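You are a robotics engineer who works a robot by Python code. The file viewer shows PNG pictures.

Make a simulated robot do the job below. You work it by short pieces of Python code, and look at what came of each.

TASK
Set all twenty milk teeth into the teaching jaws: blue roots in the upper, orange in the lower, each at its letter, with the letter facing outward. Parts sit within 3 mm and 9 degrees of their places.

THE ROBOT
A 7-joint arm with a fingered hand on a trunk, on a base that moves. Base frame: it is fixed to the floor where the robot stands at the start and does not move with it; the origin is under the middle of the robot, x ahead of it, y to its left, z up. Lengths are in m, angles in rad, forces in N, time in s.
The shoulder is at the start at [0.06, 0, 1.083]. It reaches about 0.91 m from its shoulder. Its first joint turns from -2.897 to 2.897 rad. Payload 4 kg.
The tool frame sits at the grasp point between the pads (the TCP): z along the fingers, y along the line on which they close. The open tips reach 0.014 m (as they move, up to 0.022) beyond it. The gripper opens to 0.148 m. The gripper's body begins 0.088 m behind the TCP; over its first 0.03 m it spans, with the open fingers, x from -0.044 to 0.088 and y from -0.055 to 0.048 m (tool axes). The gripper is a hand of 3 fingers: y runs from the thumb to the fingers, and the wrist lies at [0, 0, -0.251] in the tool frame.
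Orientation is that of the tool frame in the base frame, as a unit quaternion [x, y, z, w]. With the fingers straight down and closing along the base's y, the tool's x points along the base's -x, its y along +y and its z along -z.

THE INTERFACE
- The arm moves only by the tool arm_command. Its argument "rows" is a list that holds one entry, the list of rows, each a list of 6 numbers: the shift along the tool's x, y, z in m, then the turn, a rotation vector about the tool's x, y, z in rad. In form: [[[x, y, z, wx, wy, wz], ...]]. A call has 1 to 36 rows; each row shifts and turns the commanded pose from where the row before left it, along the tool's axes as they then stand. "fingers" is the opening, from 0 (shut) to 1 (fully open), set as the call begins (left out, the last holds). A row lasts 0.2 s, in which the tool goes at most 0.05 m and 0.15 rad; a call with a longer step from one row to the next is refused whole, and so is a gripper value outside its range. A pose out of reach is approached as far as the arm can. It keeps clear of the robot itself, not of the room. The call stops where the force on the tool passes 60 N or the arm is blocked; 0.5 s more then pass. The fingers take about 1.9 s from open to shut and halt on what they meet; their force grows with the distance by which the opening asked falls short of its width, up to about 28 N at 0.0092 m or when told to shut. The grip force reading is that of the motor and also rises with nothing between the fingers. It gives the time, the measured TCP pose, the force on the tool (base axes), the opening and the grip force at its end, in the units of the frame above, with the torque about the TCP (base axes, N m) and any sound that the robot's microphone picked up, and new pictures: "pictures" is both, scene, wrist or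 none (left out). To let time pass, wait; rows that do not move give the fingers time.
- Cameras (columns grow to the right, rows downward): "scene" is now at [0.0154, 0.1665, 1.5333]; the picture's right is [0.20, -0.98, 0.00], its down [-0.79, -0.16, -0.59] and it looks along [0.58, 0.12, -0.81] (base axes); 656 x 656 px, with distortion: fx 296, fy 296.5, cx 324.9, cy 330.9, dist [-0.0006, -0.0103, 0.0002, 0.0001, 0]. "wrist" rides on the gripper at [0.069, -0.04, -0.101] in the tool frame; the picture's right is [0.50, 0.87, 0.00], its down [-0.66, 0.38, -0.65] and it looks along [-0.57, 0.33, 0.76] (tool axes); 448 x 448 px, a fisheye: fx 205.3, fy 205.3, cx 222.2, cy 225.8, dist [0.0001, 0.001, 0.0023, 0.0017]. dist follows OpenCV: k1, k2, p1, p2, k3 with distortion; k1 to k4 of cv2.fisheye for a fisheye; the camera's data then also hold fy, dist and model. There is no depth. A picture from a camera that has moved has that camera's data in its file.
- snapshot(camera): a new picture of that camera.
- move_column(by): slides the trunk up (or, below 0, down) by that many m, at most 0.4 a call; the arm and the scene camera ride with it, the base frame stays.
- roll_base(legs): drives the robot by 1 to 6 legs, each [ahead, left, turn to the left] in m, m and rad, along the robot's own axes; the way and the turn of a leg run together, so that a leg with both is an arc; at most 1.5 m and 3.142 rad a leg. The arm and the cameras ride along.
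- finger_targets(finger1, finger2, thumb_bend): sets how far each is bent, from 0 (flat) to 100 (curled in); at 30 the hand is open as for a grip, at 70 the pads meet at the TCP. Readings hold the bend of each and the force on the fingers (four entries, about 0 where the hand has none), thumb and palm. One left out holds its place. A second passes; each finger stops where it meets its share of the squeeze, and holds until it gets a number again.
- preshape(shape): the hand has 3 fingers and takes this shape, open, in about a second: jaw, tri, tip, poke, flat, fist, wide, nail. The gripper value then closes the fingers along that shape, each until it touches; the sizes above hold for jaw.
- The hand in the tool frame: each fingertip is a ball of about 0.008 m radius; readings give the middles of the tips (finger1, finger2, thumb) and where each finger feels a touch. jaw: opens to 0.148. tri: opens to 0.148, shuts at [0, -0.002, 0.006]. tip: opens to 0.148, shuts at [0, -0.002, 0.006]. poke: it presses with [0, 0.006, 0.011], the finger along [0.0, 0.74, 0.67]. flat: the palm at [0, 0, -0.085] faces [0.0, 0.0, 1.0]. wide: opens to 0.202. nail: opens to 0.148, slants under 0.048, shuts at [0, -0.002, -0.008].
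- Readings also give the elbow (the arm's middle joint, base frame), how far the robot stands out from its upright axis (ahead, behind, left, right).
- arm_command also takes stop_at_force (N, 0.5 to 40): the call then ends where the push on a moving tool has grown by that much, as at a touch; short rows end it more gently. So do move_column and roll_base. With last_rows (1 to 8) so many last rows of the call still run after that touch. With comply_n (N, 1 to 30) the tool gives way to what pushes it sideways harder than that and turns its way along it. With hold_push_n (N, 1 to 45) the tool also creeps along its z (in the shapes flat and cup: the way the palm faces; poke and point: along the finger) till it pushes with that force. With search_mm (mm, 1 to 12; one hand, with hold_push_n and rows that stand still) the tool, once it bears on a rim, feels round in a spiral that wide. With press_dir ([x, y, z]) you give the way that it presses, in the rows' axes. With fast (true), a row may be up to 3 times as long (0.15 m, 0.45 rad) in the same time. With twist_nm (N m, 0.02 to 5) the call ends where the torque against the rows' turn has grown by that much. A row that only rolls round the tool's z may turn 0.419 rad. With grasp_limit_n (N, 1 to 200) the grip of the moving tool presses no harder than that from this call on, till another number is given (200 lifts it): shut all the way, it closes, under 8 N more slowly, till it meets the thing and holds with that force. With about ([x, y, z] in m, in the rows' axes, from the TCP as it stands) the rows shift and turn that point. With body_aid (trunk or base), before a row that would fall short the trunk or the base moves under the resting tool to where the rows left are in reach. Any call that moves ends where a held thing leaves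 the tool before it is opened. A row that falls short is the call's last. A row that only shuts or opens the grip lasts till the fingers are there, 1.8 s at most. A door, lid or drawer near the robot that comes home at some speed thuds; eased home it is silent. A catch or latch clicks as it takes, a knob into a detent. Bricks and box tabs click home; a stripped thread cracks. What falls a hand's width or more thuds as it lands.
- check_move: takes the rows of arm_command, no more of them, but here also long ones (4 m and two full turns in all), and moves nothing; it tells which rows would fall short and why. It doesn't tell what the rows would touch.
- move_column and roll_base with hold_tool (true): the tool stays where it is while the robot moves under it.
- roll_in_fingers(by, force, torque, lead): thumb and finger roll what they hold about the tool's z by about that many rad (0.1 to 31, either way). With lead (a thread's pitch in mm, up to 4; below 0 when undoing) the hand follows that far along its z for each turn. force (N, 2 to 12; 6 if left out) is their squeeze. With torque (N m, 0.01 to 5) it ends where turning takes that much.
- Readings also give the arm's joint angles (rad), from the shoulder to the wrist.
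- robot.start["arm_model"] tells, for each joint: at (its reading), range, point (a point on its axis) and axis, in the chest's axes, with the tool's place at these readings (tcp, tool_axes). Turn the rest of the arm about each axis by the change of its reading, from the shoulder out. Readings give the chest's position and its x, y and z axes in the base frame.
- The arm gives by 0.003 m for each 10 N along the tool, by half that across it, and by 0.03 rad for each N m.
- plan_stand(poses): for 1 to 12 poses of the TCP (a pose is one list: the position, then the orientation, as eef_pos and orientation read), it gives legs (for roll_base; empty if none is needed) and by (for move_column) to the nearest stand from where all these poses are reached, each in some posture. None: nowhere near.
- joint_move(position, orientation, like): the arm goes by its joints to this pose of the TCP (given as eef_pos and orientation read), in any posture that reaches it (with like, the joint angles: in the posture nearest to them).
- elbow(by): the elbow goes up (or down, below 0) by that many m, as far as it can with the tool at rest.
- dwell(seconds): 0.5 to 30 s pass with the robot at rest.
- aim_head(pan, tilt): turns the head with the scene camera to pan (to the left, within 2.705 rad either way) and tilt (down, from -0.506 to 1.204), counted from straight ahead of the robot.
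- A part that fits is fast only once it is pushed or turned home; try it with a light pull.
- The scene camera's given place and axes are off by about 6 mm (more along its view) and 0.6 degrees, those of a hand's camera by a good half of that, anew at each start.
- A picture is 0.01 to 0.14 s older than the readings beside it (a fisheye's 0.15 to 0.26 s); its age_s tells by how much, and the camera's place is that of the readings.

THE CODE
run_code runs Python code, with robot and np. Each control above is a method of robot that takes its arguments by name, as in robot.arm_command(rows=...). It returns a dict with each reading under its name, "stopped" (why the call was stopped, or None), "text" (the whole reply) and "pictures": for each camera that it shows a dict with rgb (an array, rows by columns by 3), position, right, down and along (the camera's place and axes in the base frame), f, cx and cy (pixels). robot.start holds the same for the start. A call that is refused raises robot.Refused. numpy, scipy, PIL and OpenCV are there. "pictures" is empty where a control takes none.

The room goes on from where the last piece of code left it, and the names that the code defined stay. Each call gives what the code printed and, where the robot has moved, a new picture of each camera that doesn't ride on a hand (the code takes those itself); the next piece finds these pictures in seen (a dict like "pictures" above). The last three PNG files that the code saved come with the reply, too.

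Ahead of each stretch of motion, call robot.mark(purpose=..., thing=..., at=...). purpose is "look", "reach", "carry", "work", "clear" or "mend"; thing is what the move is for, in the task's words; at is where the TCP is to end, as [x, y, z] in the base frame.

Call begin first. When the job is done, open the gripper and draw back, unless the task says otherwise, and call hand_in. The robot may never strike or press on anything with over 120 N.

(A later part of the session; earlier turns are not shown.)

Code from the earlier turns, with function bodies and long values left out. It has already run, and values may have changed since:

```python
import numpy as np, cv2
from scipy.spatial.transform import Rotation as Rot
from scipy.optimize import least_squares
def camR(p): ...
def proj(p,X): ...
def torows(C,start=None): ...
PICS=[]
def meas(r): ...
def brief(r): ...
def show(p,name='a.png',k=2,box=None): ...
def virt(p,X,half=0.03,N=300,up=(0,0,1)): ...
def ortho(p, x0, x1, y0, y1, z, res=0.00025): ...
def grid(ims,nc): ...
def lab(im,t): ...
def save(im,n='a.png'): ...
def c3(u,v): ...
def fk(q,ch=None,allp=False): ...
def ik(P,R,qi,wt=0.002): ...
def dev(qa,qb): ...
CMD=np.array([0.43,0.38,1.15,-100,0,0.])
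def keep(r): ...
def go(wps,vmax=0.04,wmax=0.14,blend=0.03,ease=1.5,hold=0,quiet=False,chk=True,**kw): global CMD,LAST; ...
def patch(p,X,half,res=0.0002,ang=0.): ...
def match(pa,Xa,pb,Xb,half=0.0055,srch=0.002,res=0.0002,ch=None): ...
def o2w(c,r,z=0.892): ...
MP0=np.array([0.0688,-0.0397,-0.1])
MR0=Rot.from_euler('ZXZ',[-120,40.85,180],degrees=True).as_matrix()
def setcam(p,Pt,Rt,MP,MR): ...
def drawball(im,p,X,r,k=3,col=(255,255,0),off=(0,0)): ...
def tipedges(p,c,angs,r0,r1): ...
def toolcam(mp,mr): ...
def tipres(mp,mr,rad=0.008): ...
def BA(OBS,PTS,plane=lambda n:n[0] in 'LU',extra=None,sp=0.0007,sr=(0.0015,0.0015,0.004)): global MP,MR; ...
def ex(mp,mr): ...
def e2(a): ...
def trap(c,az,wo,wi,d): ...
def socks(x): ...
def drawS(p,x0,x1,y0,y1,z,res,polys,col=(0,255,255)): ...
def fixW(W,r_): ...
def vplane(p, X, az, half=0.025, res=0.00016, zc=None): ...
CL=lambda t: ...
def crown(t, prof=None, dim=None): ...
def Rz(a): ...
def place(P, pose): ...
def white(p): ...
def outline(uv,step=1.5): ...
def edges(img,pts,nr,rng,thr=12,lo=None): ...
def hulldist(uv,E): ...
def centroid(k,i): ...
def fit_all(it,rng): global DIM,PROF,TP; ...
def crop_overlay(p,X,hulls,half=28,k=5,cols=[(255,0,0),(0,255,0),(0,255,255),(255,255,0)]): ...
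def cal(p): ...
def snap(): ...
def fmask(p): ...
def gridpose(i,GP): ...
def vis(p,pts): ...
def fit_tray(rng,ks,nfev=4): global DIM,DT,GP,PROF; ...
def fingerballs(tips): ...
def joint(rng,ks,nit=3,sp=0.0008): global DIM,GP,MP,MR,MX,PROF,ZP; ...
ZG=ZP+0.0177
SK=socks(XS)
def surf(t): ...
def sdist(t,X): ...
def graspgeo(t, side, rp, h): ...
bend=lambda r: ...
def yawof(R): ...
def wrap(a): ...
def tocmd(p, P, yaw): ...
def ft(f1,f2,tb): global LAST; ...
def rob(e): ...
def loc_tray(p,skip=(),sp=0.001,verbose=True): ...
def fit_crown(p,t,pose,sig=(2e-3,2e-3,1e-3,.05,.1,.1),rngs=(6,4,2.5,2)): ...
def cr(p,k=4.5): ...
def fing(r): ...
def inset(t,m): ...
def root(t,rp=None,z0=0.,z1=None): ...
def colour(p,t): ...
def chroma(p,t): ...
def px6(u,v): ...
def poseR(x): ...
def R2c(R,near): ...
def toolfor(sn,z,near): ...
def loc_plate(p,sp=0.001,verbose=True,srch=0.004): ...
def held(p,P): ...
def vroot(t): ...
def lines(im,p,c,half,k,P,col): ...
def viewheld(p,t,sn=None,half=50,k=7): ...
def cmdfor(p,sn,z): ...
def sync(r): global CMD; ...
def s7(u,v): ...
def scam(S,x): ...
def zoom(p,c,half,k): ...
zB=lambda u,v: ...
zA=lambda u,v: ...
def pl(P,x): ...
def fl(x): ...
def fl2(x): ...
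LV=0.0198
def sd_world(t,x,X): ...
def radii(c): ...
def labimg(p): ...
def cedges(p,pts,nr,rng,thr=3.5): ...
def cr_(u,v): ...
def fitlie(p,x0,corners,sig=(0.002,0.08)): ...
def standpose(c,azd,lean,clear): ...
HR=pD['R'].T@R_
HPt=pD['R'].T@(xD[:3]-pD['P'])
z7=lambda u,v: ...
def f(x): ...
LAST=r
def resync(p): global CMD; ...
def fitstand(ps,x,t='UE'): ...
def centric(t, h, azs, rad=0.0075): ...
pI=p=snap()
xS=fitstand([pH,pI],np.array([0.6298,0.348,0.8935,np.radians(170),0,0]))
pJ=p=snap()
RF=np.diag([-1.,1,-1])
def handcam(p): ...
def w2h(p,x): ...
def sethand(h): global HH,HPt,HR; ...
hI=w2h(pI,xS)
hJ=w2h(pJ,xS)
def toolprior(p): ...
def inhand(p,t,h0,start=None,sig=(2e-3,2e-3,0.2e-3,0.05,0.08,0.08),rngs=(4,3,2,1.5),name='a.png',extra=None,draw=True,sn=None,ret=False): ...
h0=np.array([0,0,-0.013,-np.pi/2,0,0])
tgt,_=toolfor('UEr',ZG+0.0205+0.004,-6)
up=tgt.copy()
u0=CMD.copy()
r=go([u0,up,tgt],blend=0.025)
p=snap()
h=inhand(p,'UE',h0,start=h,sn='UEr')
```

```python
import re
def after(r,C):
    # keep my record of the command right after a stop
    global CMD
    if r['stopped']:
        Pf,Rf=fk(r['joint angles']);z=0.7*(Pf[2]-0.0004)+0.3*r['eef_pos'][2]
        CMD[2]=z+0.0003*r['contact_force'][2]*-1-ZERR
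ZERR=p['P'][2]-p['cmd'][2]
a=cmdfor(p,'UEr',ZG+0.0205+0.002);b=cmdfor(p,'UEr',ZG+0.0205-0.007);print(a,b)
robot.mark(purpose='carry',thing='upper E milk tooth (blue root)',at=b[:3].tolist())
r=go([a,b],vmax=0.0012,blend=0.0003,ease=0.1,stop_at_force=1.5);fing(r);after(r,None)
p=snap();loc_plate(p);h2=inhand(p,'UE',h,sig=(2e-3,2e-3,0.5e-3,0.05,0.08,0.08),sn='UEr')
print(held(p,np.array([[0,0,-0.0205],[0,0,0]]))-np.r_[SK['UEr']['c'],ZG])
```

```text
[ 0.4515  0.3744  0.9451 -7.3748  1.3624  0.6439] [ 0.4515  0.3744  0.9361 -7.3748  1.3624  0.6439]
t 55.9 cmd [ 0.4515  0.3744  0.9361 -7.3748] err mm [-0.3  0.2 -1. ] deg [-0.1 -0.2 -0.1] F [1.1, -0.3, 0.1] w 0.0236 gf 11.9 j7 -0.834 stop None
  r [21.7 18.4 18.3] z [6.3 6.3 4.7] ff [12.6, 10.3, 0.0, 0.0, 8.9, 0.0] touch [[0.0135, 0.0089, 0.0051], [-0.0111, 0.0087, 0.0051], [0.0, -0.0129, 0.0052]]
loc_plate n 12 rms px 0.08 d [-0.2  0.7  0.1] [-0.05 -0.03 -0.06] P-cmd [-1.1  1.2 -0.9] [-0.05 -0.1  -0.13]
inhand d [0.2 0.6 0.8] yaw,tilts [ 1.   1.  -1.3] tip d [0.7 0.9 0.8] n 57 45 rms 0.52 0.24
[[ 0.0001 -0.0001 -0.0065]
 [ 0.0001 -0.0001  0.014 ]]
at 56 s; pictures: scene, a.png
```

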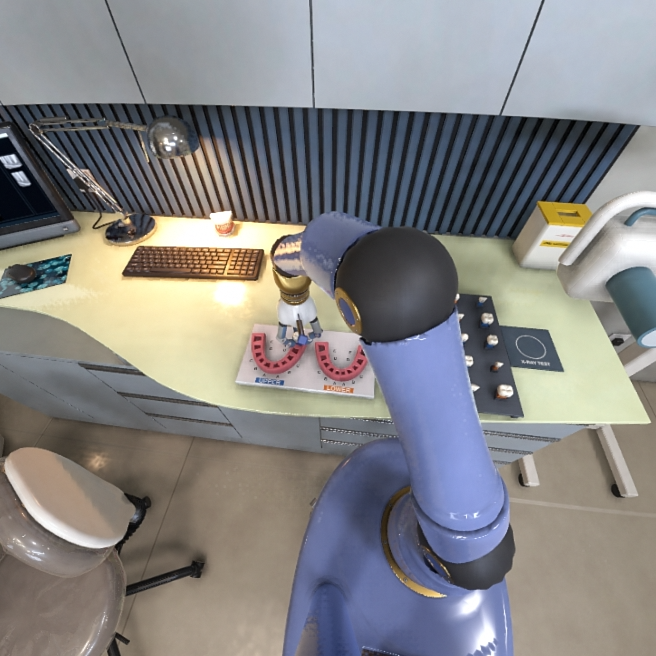

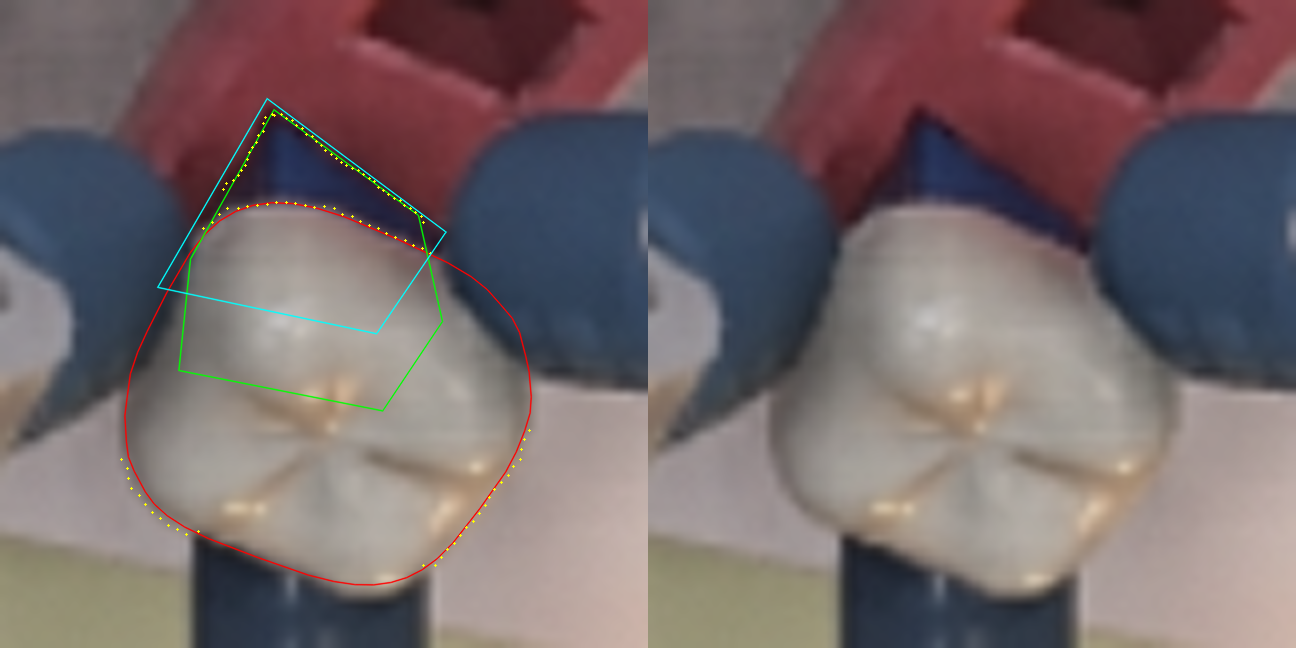

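```python
b=CMD.copy();b[2]-=0.0135
robot.mark(purpose='carry',thing='upper E milk tooth (blue root)',at=b[:3].tolist())
r=go([b],vmax=0.0016,ease=0.1,stop_at_force=3);fing(r);after(r,None);print(r['text'].split('\n')[-3:],r['contact_force'],CMD)
p=snap();loc_plate(p);h2=inhand(p,'UE',h,sig=(2e-3,2e-3,0.5e-3,0.05,0.08,0.08),sn='UEr')
print(held(p,np.array([[0,0,-0.0205],[0,0,0]]))-np.r_[SK['UEr']['c'],ZG])
```

```text
t 58.3 cmd [ 0.4515  0.3744  0.9226 -7.3748] err mm [-0.5  2.   2.7] deg [-0.1 -0.2 -0.1] F [0.1, 0.1, 1.0] w 0.0249 gf 11.6 j7 -0.836 stop stopped in row 9: the force on the tool changed by as much as was asked; the commanded pose now lies on the row's line, as far along as the tool got
  r [21.  19.1 18.3] z [4.7 5.  4.7] ff [12.5, 12.6, 0.1, 0.0, 9.1, 0.0] touch [[0.0125, 0.0093, 0.0044], [-0.0109, 0.0084, 0.0063], [-0.0003, -0.0128, 0.0047]]
['chest axes: [[1.0, 0.0, 0.0], [0.0, 1.0, -0.0001], [0.0, 0.0001, 1.0]]', 'head pan, tilt: [0.204, 0.935]', "stopped in row 9: the force on the tool changed by as much as was asked; the commanded pose now lies on the row's line, as far along as the tool got"] [0.1, 0.1, 1.0] [ 0.4515  0.3744  0.9259 -7.3748  1.3624  0.6439]
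loc_plate n 12 rms px 0.07 d [-0.4  0.8 -0.5] [-0.04 -0.03 -0.09] P-cmd [-0.8  1.8 -1.6] [-0.11 -0.11 -0.14]
inhand d [ 0.3 -0.8  0.1] yaw,tilts [-0.6 -5.1  0.5] tip d [ 0.1 -2.6  0.3] n 40 3 rms 0.47 0.76
[[ 0.0004  0.0005 -0.0174]
 [ 0.0005  0.0005  0.0031]]
at 58 s; pictures: scene, a.png
```

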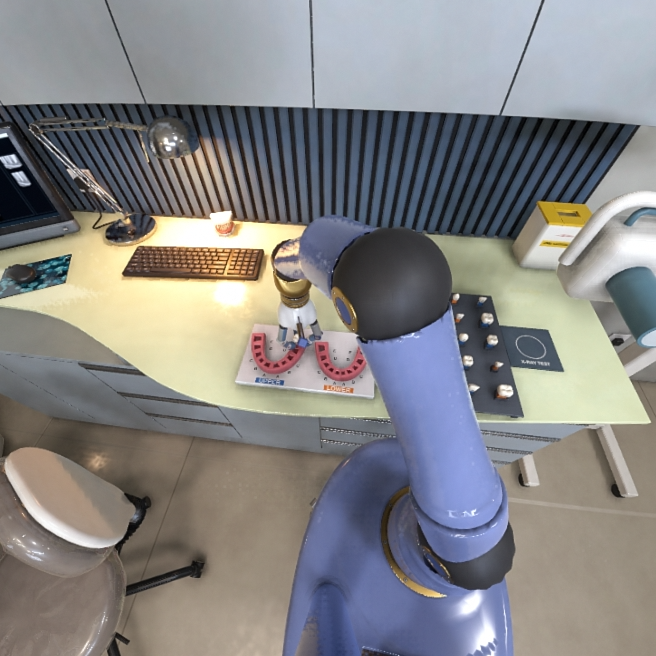

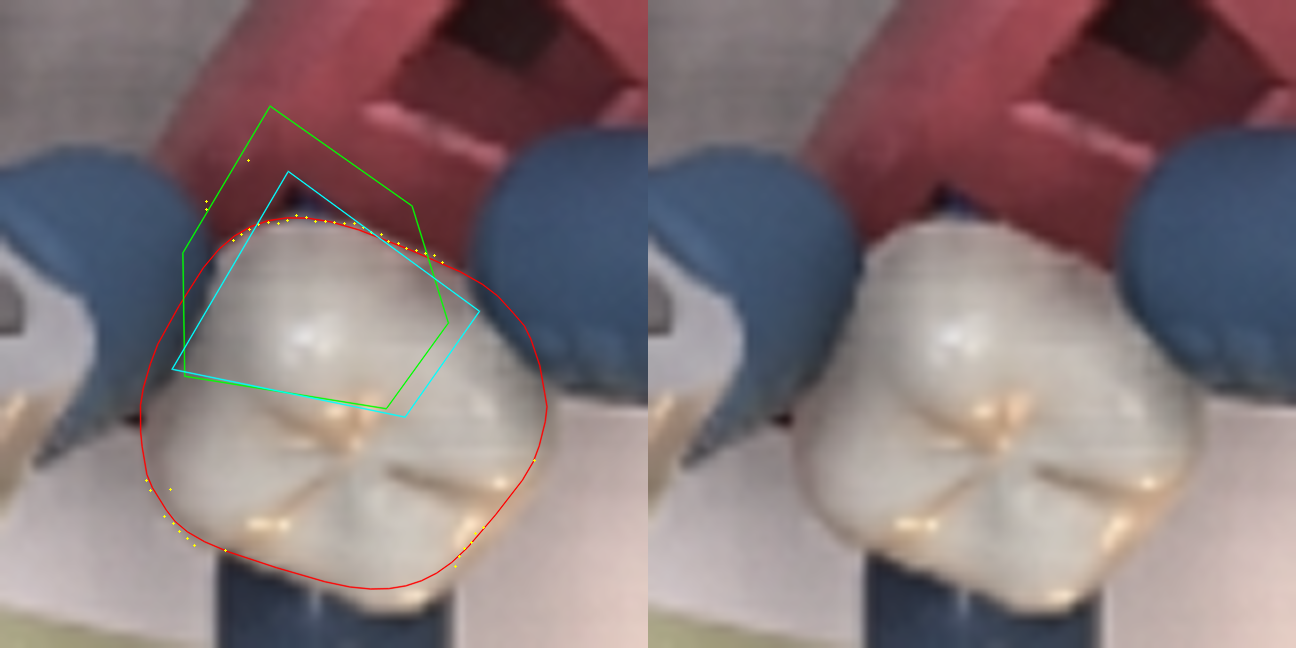

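```python
ZERR=-0.0012
zseat=fk(LAST['joint angles'])[0][2]
b=CMD.copy();b[2]+=0.003
robot.mark(purpose='work',thing='upper E milk tooth (blue root)',at=b[:3].tolist())
r=go([b],vmax=0.001,ease=0.1,hold=3,stop_at_force=2.5);fing(r);after(r,None);print(r.get('mean force'),r['contact_force'],CMD,fk(r['joint angles'])[0][2]-zseat,[l for l in r['text'].split('\n') if 'sound' in l or 'click' in l])
p=snap();save(np.hstack([zoom(q,(222,200),40,8) for q in PICS[-2:]]))
```

```text
t 59.8 cmd [ 0.4515  0.3744  0.9289 -7.3748] err mm [ 0.4  1.5 -2.4] deg [-0.1 -0.2 -0.1] F [-0.1, 0.3, 0.1] w 0.0249 gf 12.4 j7 -0.834 stop None
  r [21.  19.1 18.3] z [4.7 5.  4.7] ff [12.6, 11.0, 0.0, 0.0, 9.1, 0.0] touch [[0.0137, 0.0088, 0.0047], [-0.0108, 0.01, 0.0053], [-0.0001, -0.013, 0.0046]]
[0.58, -0.42, -0.49] [-0.1, 0.3, 0.1] [ 0.4515  0.3744  0.9289 -7.3748  1.3624  0.6439] 0.0029513066009732025 []
at 60 s; pictures: scene, a.png
```

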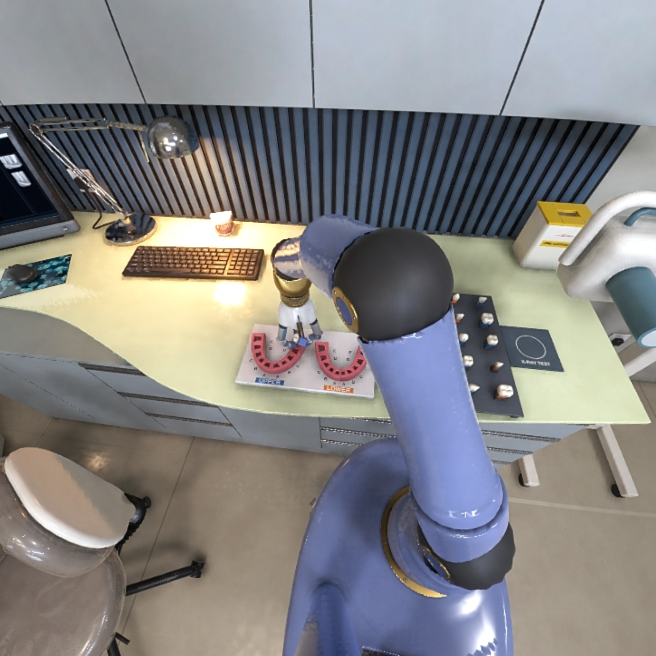

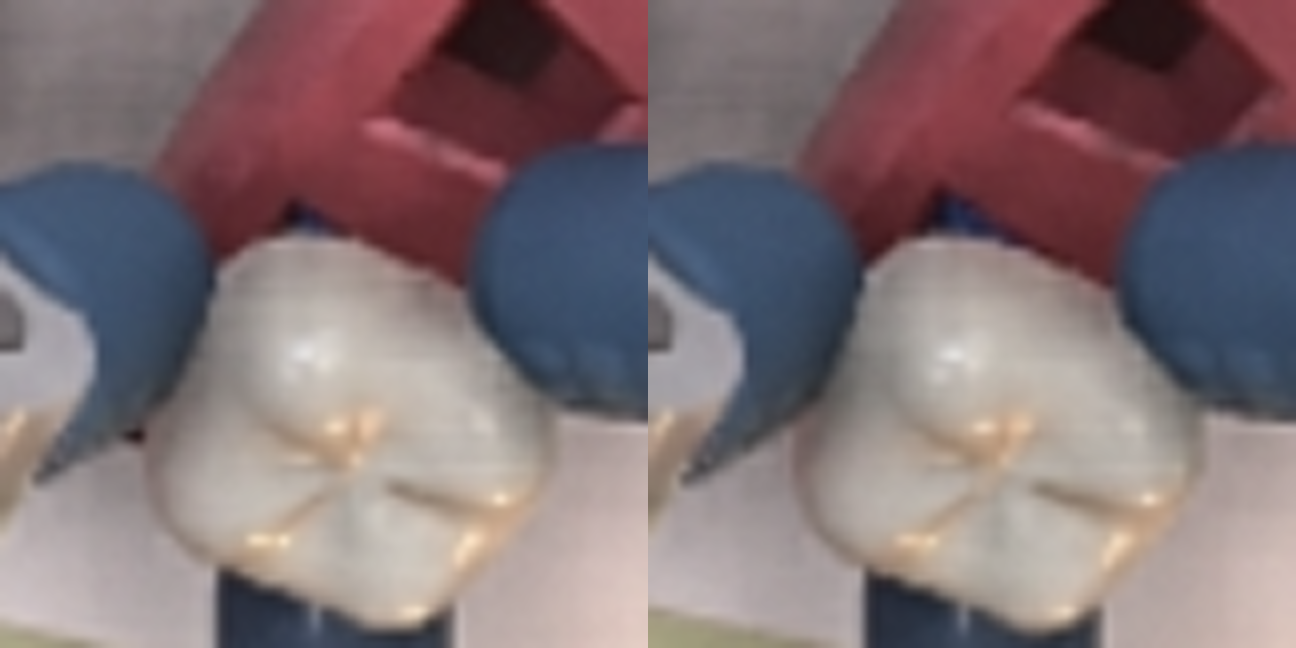

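```python
def snd(r): return [l for l in r['text'].split('\n') if any(w in l for w in('sound','click','thud','heard'))]
b=CMD.copy();b[2]-=0.003+0.007
robot.mark(purpose='work',thing='upper E milk tooth (blue root)',at=b[:3].tolist())
r=go([b],vmax=0.001,ease=0.1,hold=2,stop_at_force=12);fing(r);after(r,None);print(r.get('mean force'),r['contact_force'],CMD,fk(r['joint angles'])[0][2]-zseat,snd(r))
p=snap();loc_plate(p);save(np.hstack([zoom(q,(222,200),40,8) for q in (PICS[-3],PICS[-1])]))
```

```text
t 62.6 cmd [ 0.4515  0.3744  0.9189 -7.3748] err mm [0.1 0.3 5.6] deg [ 0.1 -0.7  0. ] F [0.7, -2.4, 2.6] w 0.0255 gf 11.3 j7 -0.833 stop stopped in row 11: the force on the tool changed by as much as was asked; the commanded pose now lies on the row's line, as far along as the tool got
  r [21.  19.1 18.3] z [4.7 5.  4.7] ff [13.0, 13.4, 0.1, 0.0, 8.2, 0.0] touch [[0.0134, 0.009, 0.0037], [-0.0117, 0.0089, 0.0067], [0.0003, -0.0131, 0.0044]]
None [0.7, -2.4, 2.6] [ 0.4515  0.3744  0.9247 -7.3748  1.3624  0.6439] -0.0004203857222453422 []
loc_plate n 12 rms px 0.07 d [-0.6  1.  -0.1] [-0.04 -0.02 -0.07] P-cmd [-0.8  1.7 -0.7] [ 0.13 -0.66 -0.07]
at 63 s; pictures: scene, a.png
```

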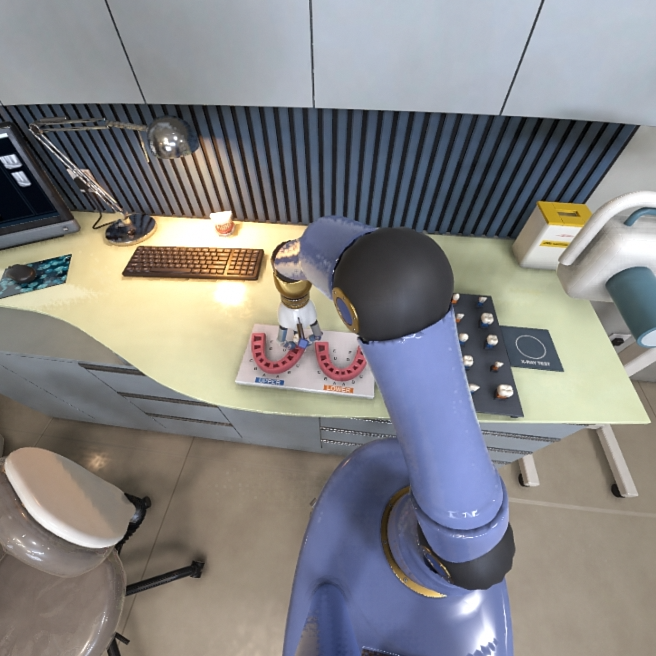

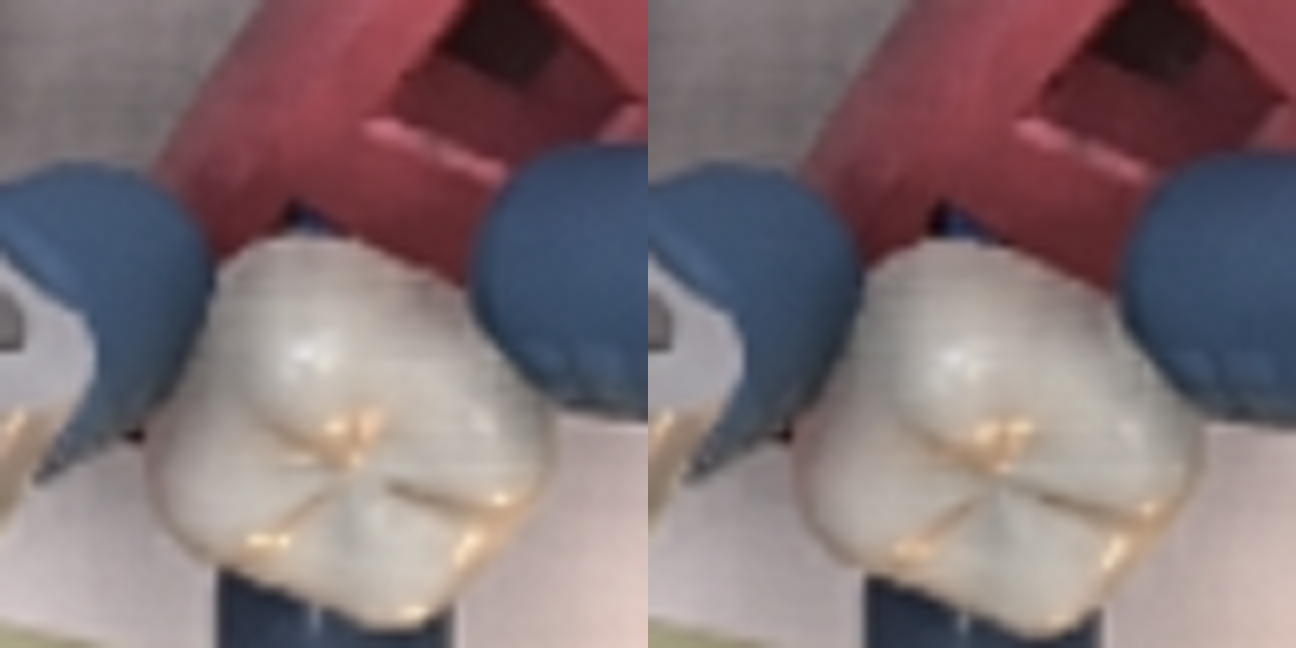

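```python
b=CMD.copy();b[2]+=0.0032
robot.mark(purpose='work',thing='upper E milk tooth (blue root)',at=b[:3].tolist())
r=go([b],vmax=0.001,ease=0.1,hold=3,stop_at_force=6);fing(r);after(r,None);print(r.get('mean force'),r['contact_force'],CMD,fk(r['joint angles'])[0][2]-zseat,snd(r))
p=snap();save(np.hstack([zoom(q,(222,200),40,8) for q in PICS[-2:]]))
```

```text
t 64.1 cmd [ 0.4515  0.3744  0.9279 -7.3748] err mm [-0.1  0.4 -0.6] deg [ 0.1 -0.6  0. ] F [1.2, -0.6, 0.7] w 0.0255 gf 12.3 j7 -0.831 stop None
  r [21.  19.1 18.3] z [4.7 5.  4.7] ff [12.8, 10.6, 0.0, 0.0, 7.7, 0.0] touch [[0.0128, 0.009, 0.0038], [-0.0115, 0.0087, 0.0051], [-0.0002, -0.0135, 0.005]]
[0.41, -0.77, -0.41] [1.2, -0.6, 0.7] [ 0.4515  0.3744  0.9279 -7.3748  1.3624  0.6439] 0.002639153277028683 []
at 64 s; pictures: scene, a.png
```

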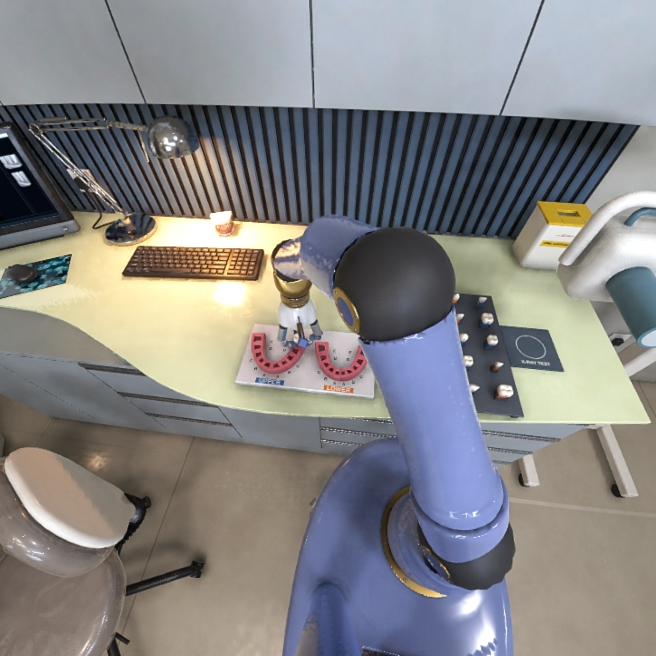

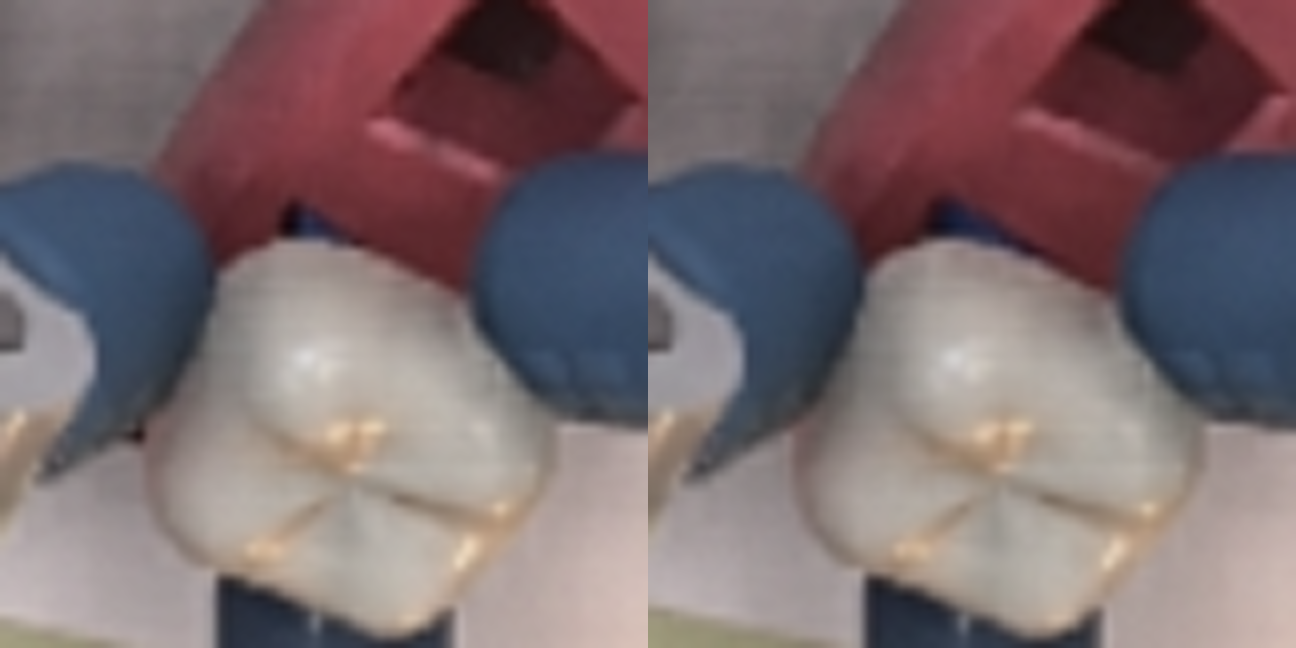

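```python
c0=CMD.copy();b=CMD.copy();b[2]-=0.0026+0.0078
robot.mark(purpose='work',thing='upper E milk tooth (blue root)',at=b[:3].tolist())
r=go([b],vmax=0.002,ease=0.1,hold=5,fingers=0.0,grasp_limit_n=20);fing(r);print(r.get('mean force'),fk(r['joint angles'])[0][2]-zseat,snd(r))
p=snap();loc_plate(p)
b=c0.copy();b[2]-=0.0005
r=go([b],vmax=0.002,ease=0.1,hold=3);fing(r);print(r.get('mean force'),fk(r['joint angles'])[0][2]-zseat,snd(r))
p=snap();save(np.hstack([zoom(q,(222,200),40,8) for q in PICS[-2:]]))
```

```text
t 66.4 cmd [ 0.4515  0.3744  0.9175 -7.3748] err mm [0.9 0.9 4.6] deg [ 0.4 -0.5 -0.1] F [2.8, -0.5, 17.8] w 0.0255 gf 19.8 j7 -0.834 stop None
  r [20.8 17.2 18.3] z [5.4 5.  4.7] ff [25.4, 30.2, 0.0, 0.1, 20.2, 0.1] touch [[0.0152, 0.0084, 0.0056], [-0.0118, 0.0069, 0.0087], [0.0001, -0.0137, 0.005]]
[1.65, 0.2, 17.76] -0.0011313904189851343 []
loc_plate n 12 rms px 0.07 d [-0.8  0.7 -0.2] [-0.04 -0.02 -0.03] P-cmd [-0.2  2.   5.6] [ 0.32 -0.61 -0.11]
t 68.3 cmd [ 0.4515  0.3744  0.9274 -7.3748] err mm [ 0.   1.4 -1.6] deg [ 0.2 -0.1 -0.1] F [0.3, -0.7, -0.3] w 0.0252 gf 19.8 j7 -0.833 stop None
  r [20.8 17.2 18.3] z [5.4 5.  4.7] ff [17.9, 17.2, 0.0, 0.1, 18.8, 0.0] touch [[0.0142, 0.0092, 0.0037], [-0.0105, 0.0079, 0.0042], [0.0001, -0.0132, 0.0052]]
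[0.07, -0.42, -0.21] 0.001651419031369894 []
at 68 s; pictures: scene, a.png
```

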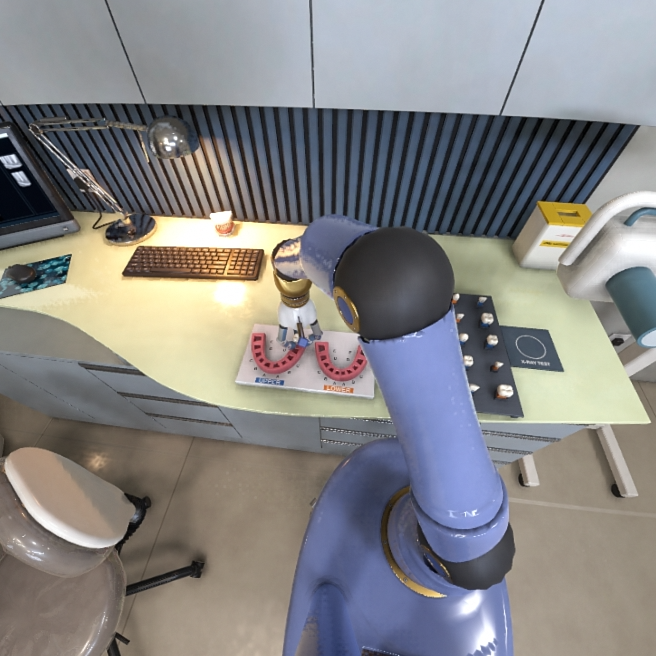

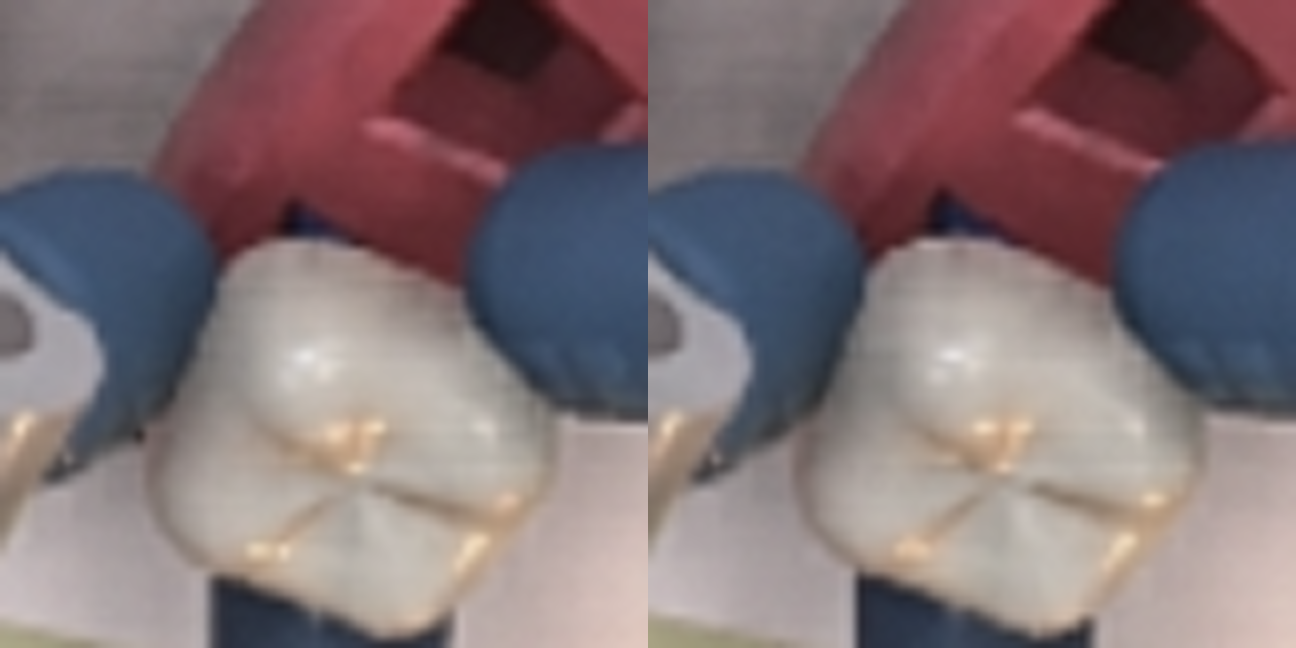

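```python
robot.mark(purpose='work',thing='upper E milk tooth (blue root)',at=CMD[:3].tolist())
pa=PICS[-1];loc_plate(pa)
r=robot.arm_command(rows=[[[0.]*6]*3],fingers=0.24);LAST=r;brief(r);fing(r);print(snd(r));pb=snap();loc_plate(pb)
S_=SK['UEr'];xs0=np.r_[S_['c'],ZG+0.003,S_['az'],0,0]
save(np.hstack([crop_overlay(q,xs0[:3],[place(crown('UE'),xs0)],40,8) for q in (pa,pb)]))
```

```text
loc_plate n 12 rms px 0.07 d [-1.   1.2 -0.4] [-0.03 -0.02 -0.07] P-cmd [-0.7  1.7 -1.7] [ 0.   -0.18 -0.11]
t 69.9 cmd [ 0.4515  0.3744  0.9274 -7.3748] err mm [-0.1  1.5 -1.6] deg [ 0.2 -0.1 -0.1] F [-0.4, -0.2, -0.2] w 0.0346 gf 0.0 j7 -0.834 stop None
  r [24.2 25.2 24.8] z [6.4 5.9 5.9] ff [0.0, 0.0, 0.0, 0.0, 0.0, 0.1] touch None
[]
loc_plate n 12 rms px 0.08 d [-0.4  0.7 -0.5] [-0.05 -0.03 -0.1 ] P-cmd [-0.7  1.8 -1.8] [ 0.04 -0.15 -0.09]
at 70 s; pictures: scene, a.png
```

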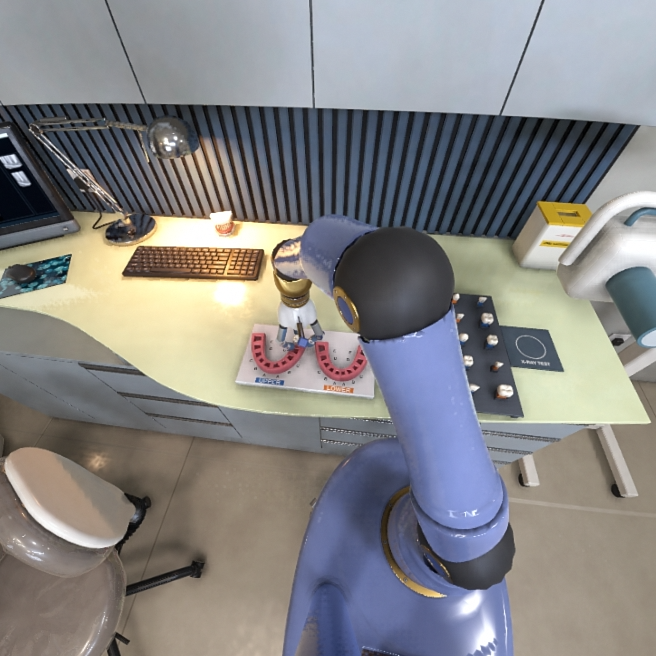

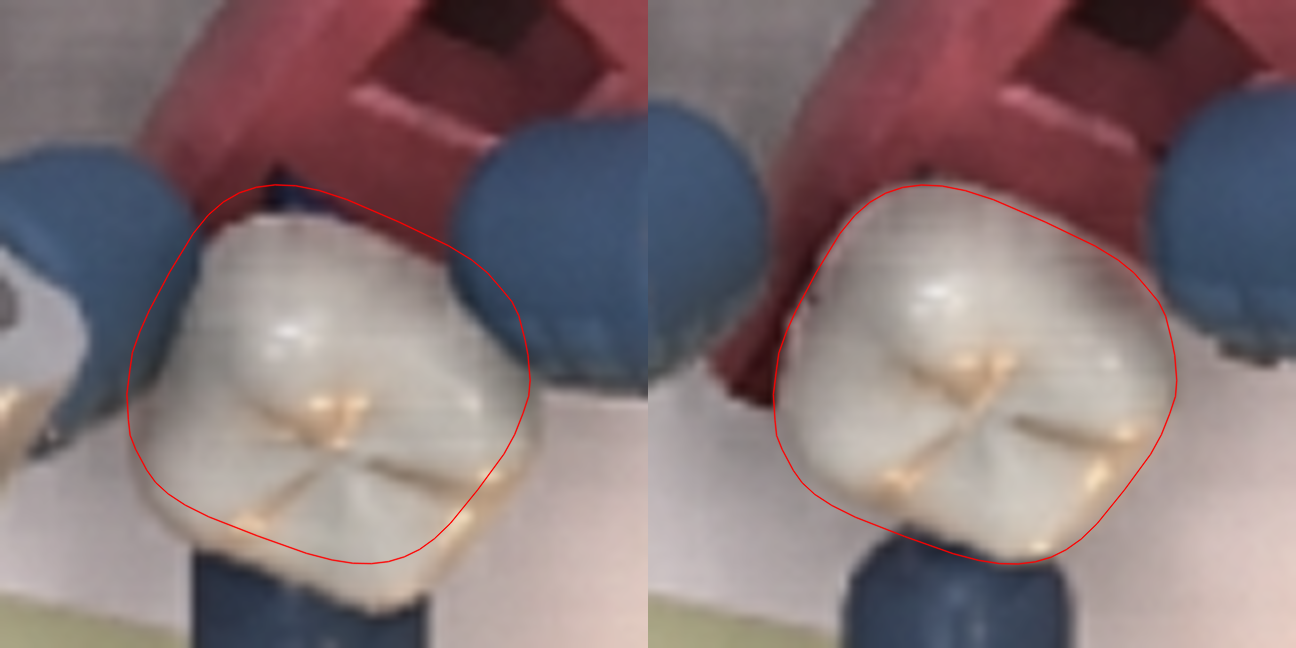

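```python
TZ=0.009
tgt=np.r_[tocmd(pb,[*S_['c'],ZG+0.003+0.010+TZ],np.degrees(S_['az'])-270),0,0];print(tgt,CMD)
robot.mark(purpose='work',thing='upper E milk tooth (blue root)',at=tgt[:3].tolist())
r=go([tgt],vmax=0.01,ease=0.1)
r=robot.arm_command(rows=[[[0.]*6]*3],fingers=0.0,grasp_limit_n=14);LAST=r;brief(r);fing(r);pc=snap();loc_plate(pc);z0=fk(r['joint angles'])[0][2]
c0=CMD.copy();b=CMD.copy();b[2]-=0.0075
r=go([b],vmax=0.002,ease=0.1,hold=4);fing(r);print(r.get('mean force'),fk(r['joint angles'])[0][2]-z0,snd(r));pd=snap();loc_plate(pd)
save(np.hstack([crop_overlay(q,xs0[:3],[place(crown('UE'),xs0)],40,8) for q in (pc,pd)]))
```

```text
[ 0.4504  0.3752  0.9321 -5.4934  0.      0.    ] [ 0.4515  0.3744  0.9274 -7.3748  1.3624  0.6439]
t 70.6 cmd [ 0.4504  0.3752  0.9321 -5.4934] err mm [-0.8  1.1 -1. ] deg [ 0.1 -0.2 -0.5] F [0.4, 0.1, -0.2] w 0.0346 gf 0.1 j7 -0.822 stop None
t 72.2 cmd [ 0.4504  0.3752  0.9321 -5.4934] err mm [-1.   1.2 -0.5] deg [ 0.1 -0.2 -0.5] F [0.3, 0.0, 2.2] w 0.0229 gf 9.7 j7 -0.822 stop None
  r [17.8 19.2 15.5] z [4.6 5.7 4.2] ff [8.2, 8.8, 0.0, 0.0, 5.3, 0.1] touch [[0.0113, 0.0079, 0.0069], [-0.0121, 0.0084, 0.007], [0.0002, -0.0111, 0.0063]]
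loc_plate n 12 rms px 0.07 d [-0.7  0.7 -0.5] [-0.04 -0.03 -0.07] P-cmd [-1.3  1.4 -0.8] [ 0.04 -0.31 -0.47]
t 73.9 cmd [ 0.4504  0.3752  0.9246 -5.4934] err mm [-0.   1.1  5.9] deg [ 0.2 -0.6 -0.4] F [-0.2, -2.1, 16.8] w 0.0232 gf 13.9 j7 -0.822 stop None
  r [19.1 19.2 14.5] z [5.5 5.7 4.3] ff [14.0, 14.0, 0.1, 0.1, 14.4, 0.0] touch [[0.0112, 0.0078, 0.0053], [-0.0123, 0.0078, 0.0062], [-0.0008, -0.0114, 0.005]]
[-0.16, -1.16, 17.41] -0.002000366290568767 []
loc_plate n 12 rms px 0.07 d [-1.2  0.3 -0.2] [-0.04 -0.02 -0.07] P-cmd [-1.   1.3  5.3] [ 0.24 -0.51 -0.49]
at 74 s; pictures: scene, a.png
```

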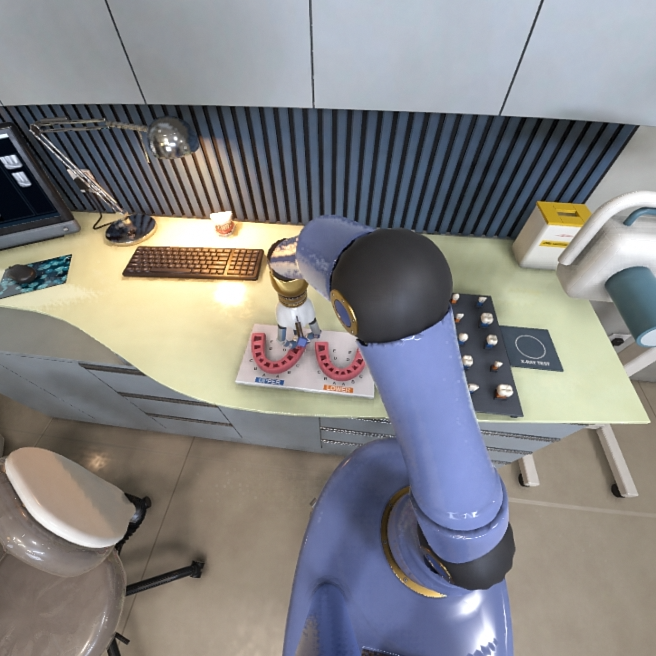

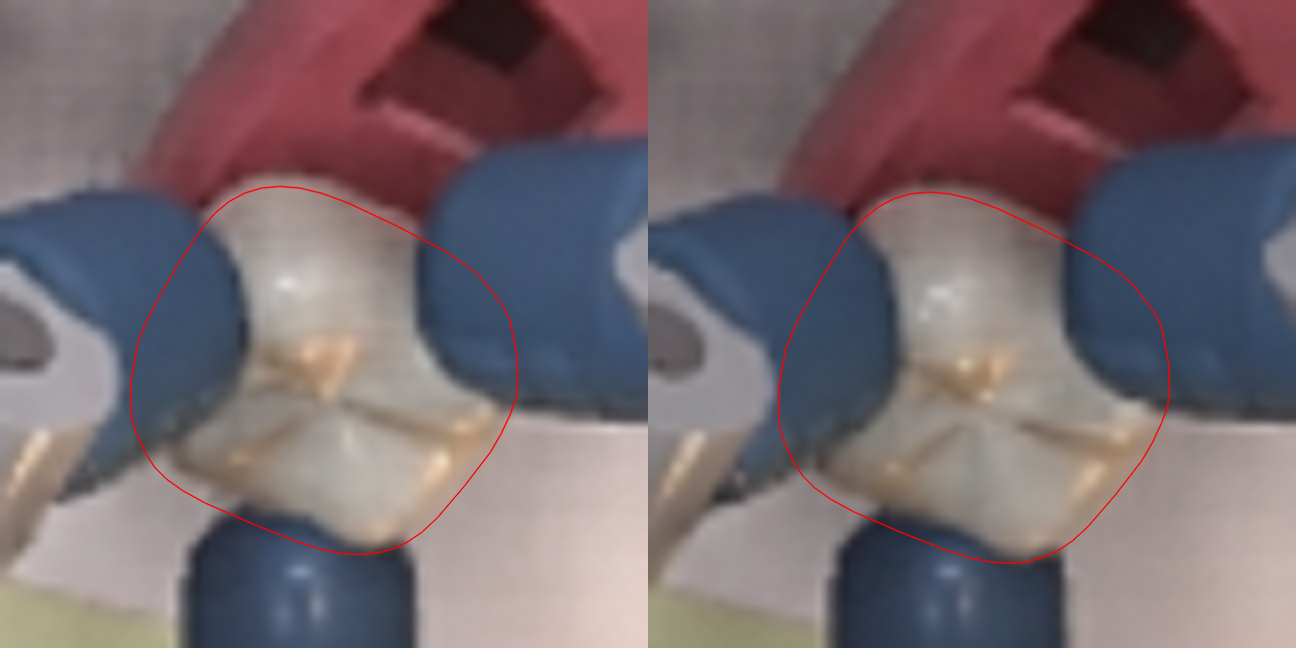

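```python
b=c0.copy();b[2]+=0.0015
r=go([b],vmax=0.002,ease=0.1,hold=3);fing(r);print(r.get('mean force'),fk(r['joint angles'])[0][2]-z0,snd(r));pe=snap();loc_plate(pe)
save(np.hstack([crop_overlay(q,xs0[:3],[place(crown('UE'),xs0)],40,8) for q in (pd,pe)]))
```

```text
t 75.6 cmd [ 0.4504  0.3752  0.9336 -5.4934] err mm [0.3 0.5 0.5] deg [ 0.1 -0.5 -0.4] F [0.4, -0.5, 2.3] w 0.0218 gf 5.1 j7 -0.82 stop None
  r [17.5 17.5 14.5] z [5.1 5.5 4.3] ff [4.7, 5.5, 0.1, 0.1, 1.9, 0.1] touch [[0.0113, 0.0073, 0.0083], [-0.0114, 0.0074, 0.0083], [-0.0007, -0.0109, 0.0053]]
[0.41, -0.47, 1.1] 0.001417724438696144 []
loc_plate n 12 rms px 0.07 d [-0.7  1.1 -0.8] [-0.03 -0.02 -0.08] P-cmd [-1.1  1.4 -0.8] [ 0.04 -0.34 -0.45]
at 76 s; pictures: scene, a.png
```

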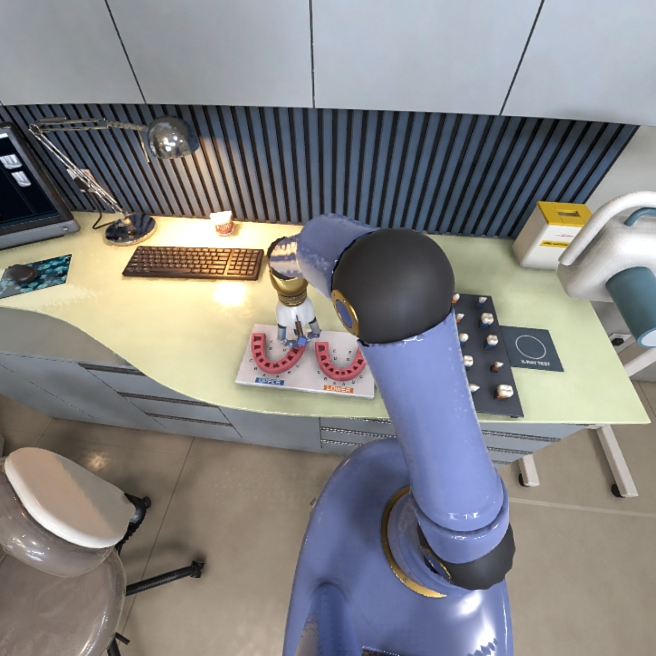

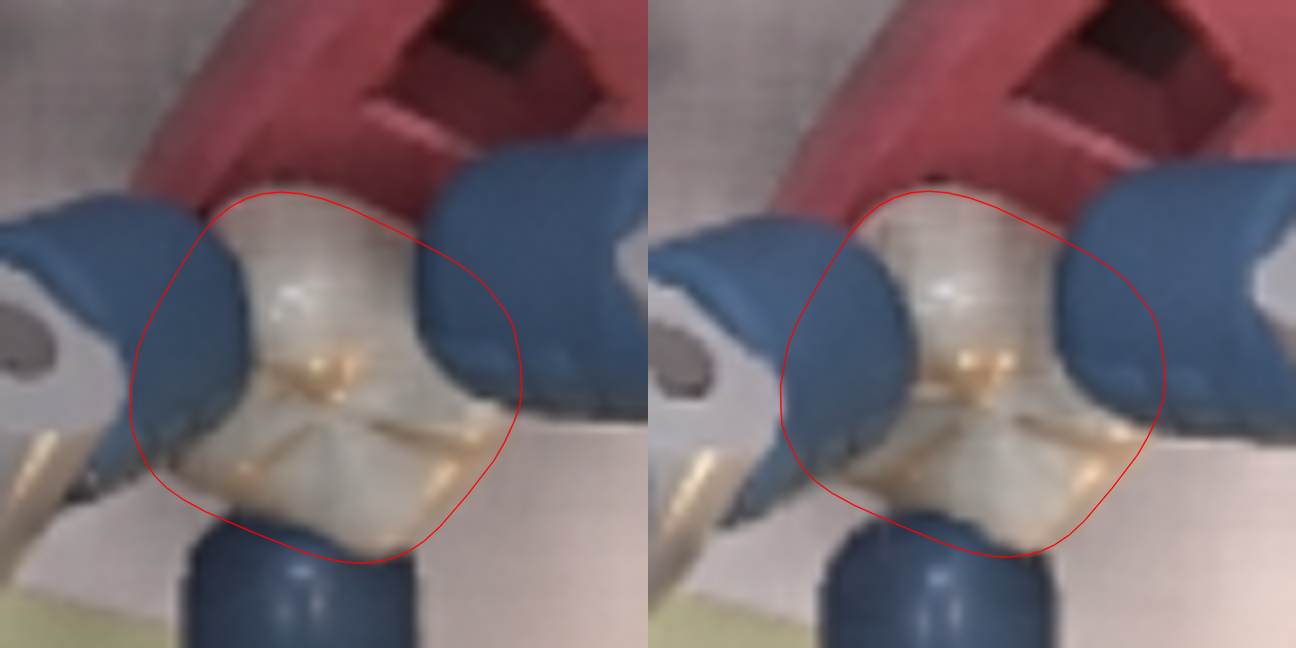

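```python
TZ=0.0075
b=CMD.copy();b[2]-=0.0065
robot.mark(purpose='work',thing='upper E milk tooth (blue root)',at=b[:3].tolist())
r=go([b],vmax=0.004,ease=0.5,fingers=0.22)
r=robot.arm_command(rows=[[[0.]*6]*4],fingers=0.0,grasp_limit_n=12);LAST=r;brief(r);fing(r);pc=snap();loc_plate(pc);z0=fk(r['joint angles'])[0][2]
b=CMD.copy();b[2]+=0.003
r=go([b],vmax=0.0015,ease=0.1,hold=3);fing(r);print(r.get('mean force'),fk(r['joint angles'])[0][2]-z0,snd(r));pd=snap();loc_plate(pd)
save(np.hstack([crop_overlay(q,xs0[:3],[place(crown('UE'),xs0)],40,8) for q in (pc,pd)]))
```

```text
t 76.7 cmd [ 0.4504  0.3752  0.9271 -5.4934] err mm [ 0.2 -0.2 -0.6] deg [ 0.1 -0.5 -0.4] F [-0.4, 0.1, 0.6] w 0.0345 gf 0.0 j7 -0.822 stop None
t 78.2 cmd [ 0.4504  0.3752  0.9271 -5.4934] err mm [ 0.2 -0.1 -0.9] deg [ 0.1 -0.5 -0.4] F [-0.1, -0.1, 0.1] w 0.0251 gf 11.9 j7 -0.822 stop None
  r [19.7 20.1 18. ] z [5.1 4.6 5.1] ff [9.5, 9.9, 0.1, 0.1, 9.3, 0.0] touch [[0.0123, 0.0091, 0.0053], [-0.0125, 0.0091, 0.005], [0.0006, -0.0118, 0.0053]]
loc_plate n 12 rms px 0.07 d [-0.8  1.1 -0.4] [-0.03 -0.02 -0.08] P-cmd [-1.1  1.2 -1.7] [ 0.01 -0.3  -0.45]
t 79.5 cmd [ 0.4504  0.3752  0.9301 -5.4934] err mm [-1.2  0.2 -1.4] deg [ 0.1 -0.5 -0.4] F [0.8, -0.2, -0.2] w 0.0251 gf 12.2 j7 -0.82 stop None
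  r [19.7 20.1 18. ] z [5.1 4.6 5.1] ff [9.5, 10.1, 0.0, 0.0, 9.3, 0.0] touch [[0.0126, 0.0093, 0.0053], [-0.0132, 0.0088, 0.005], [-0.0001, -0.012, 0.0057]]
[-0.17, -0.74, -0.71] 0.0031471496766022344 []
loc_plate n 12 rms px 0.07 d [-0.5  0.9 -0.5] [-0.03 -0.02 -0.09] P-cmd [-1.1  1.3 -1.6] [ 0.03 -0.35 -0.45]
at 80 s; pictures: scene, a.png
```

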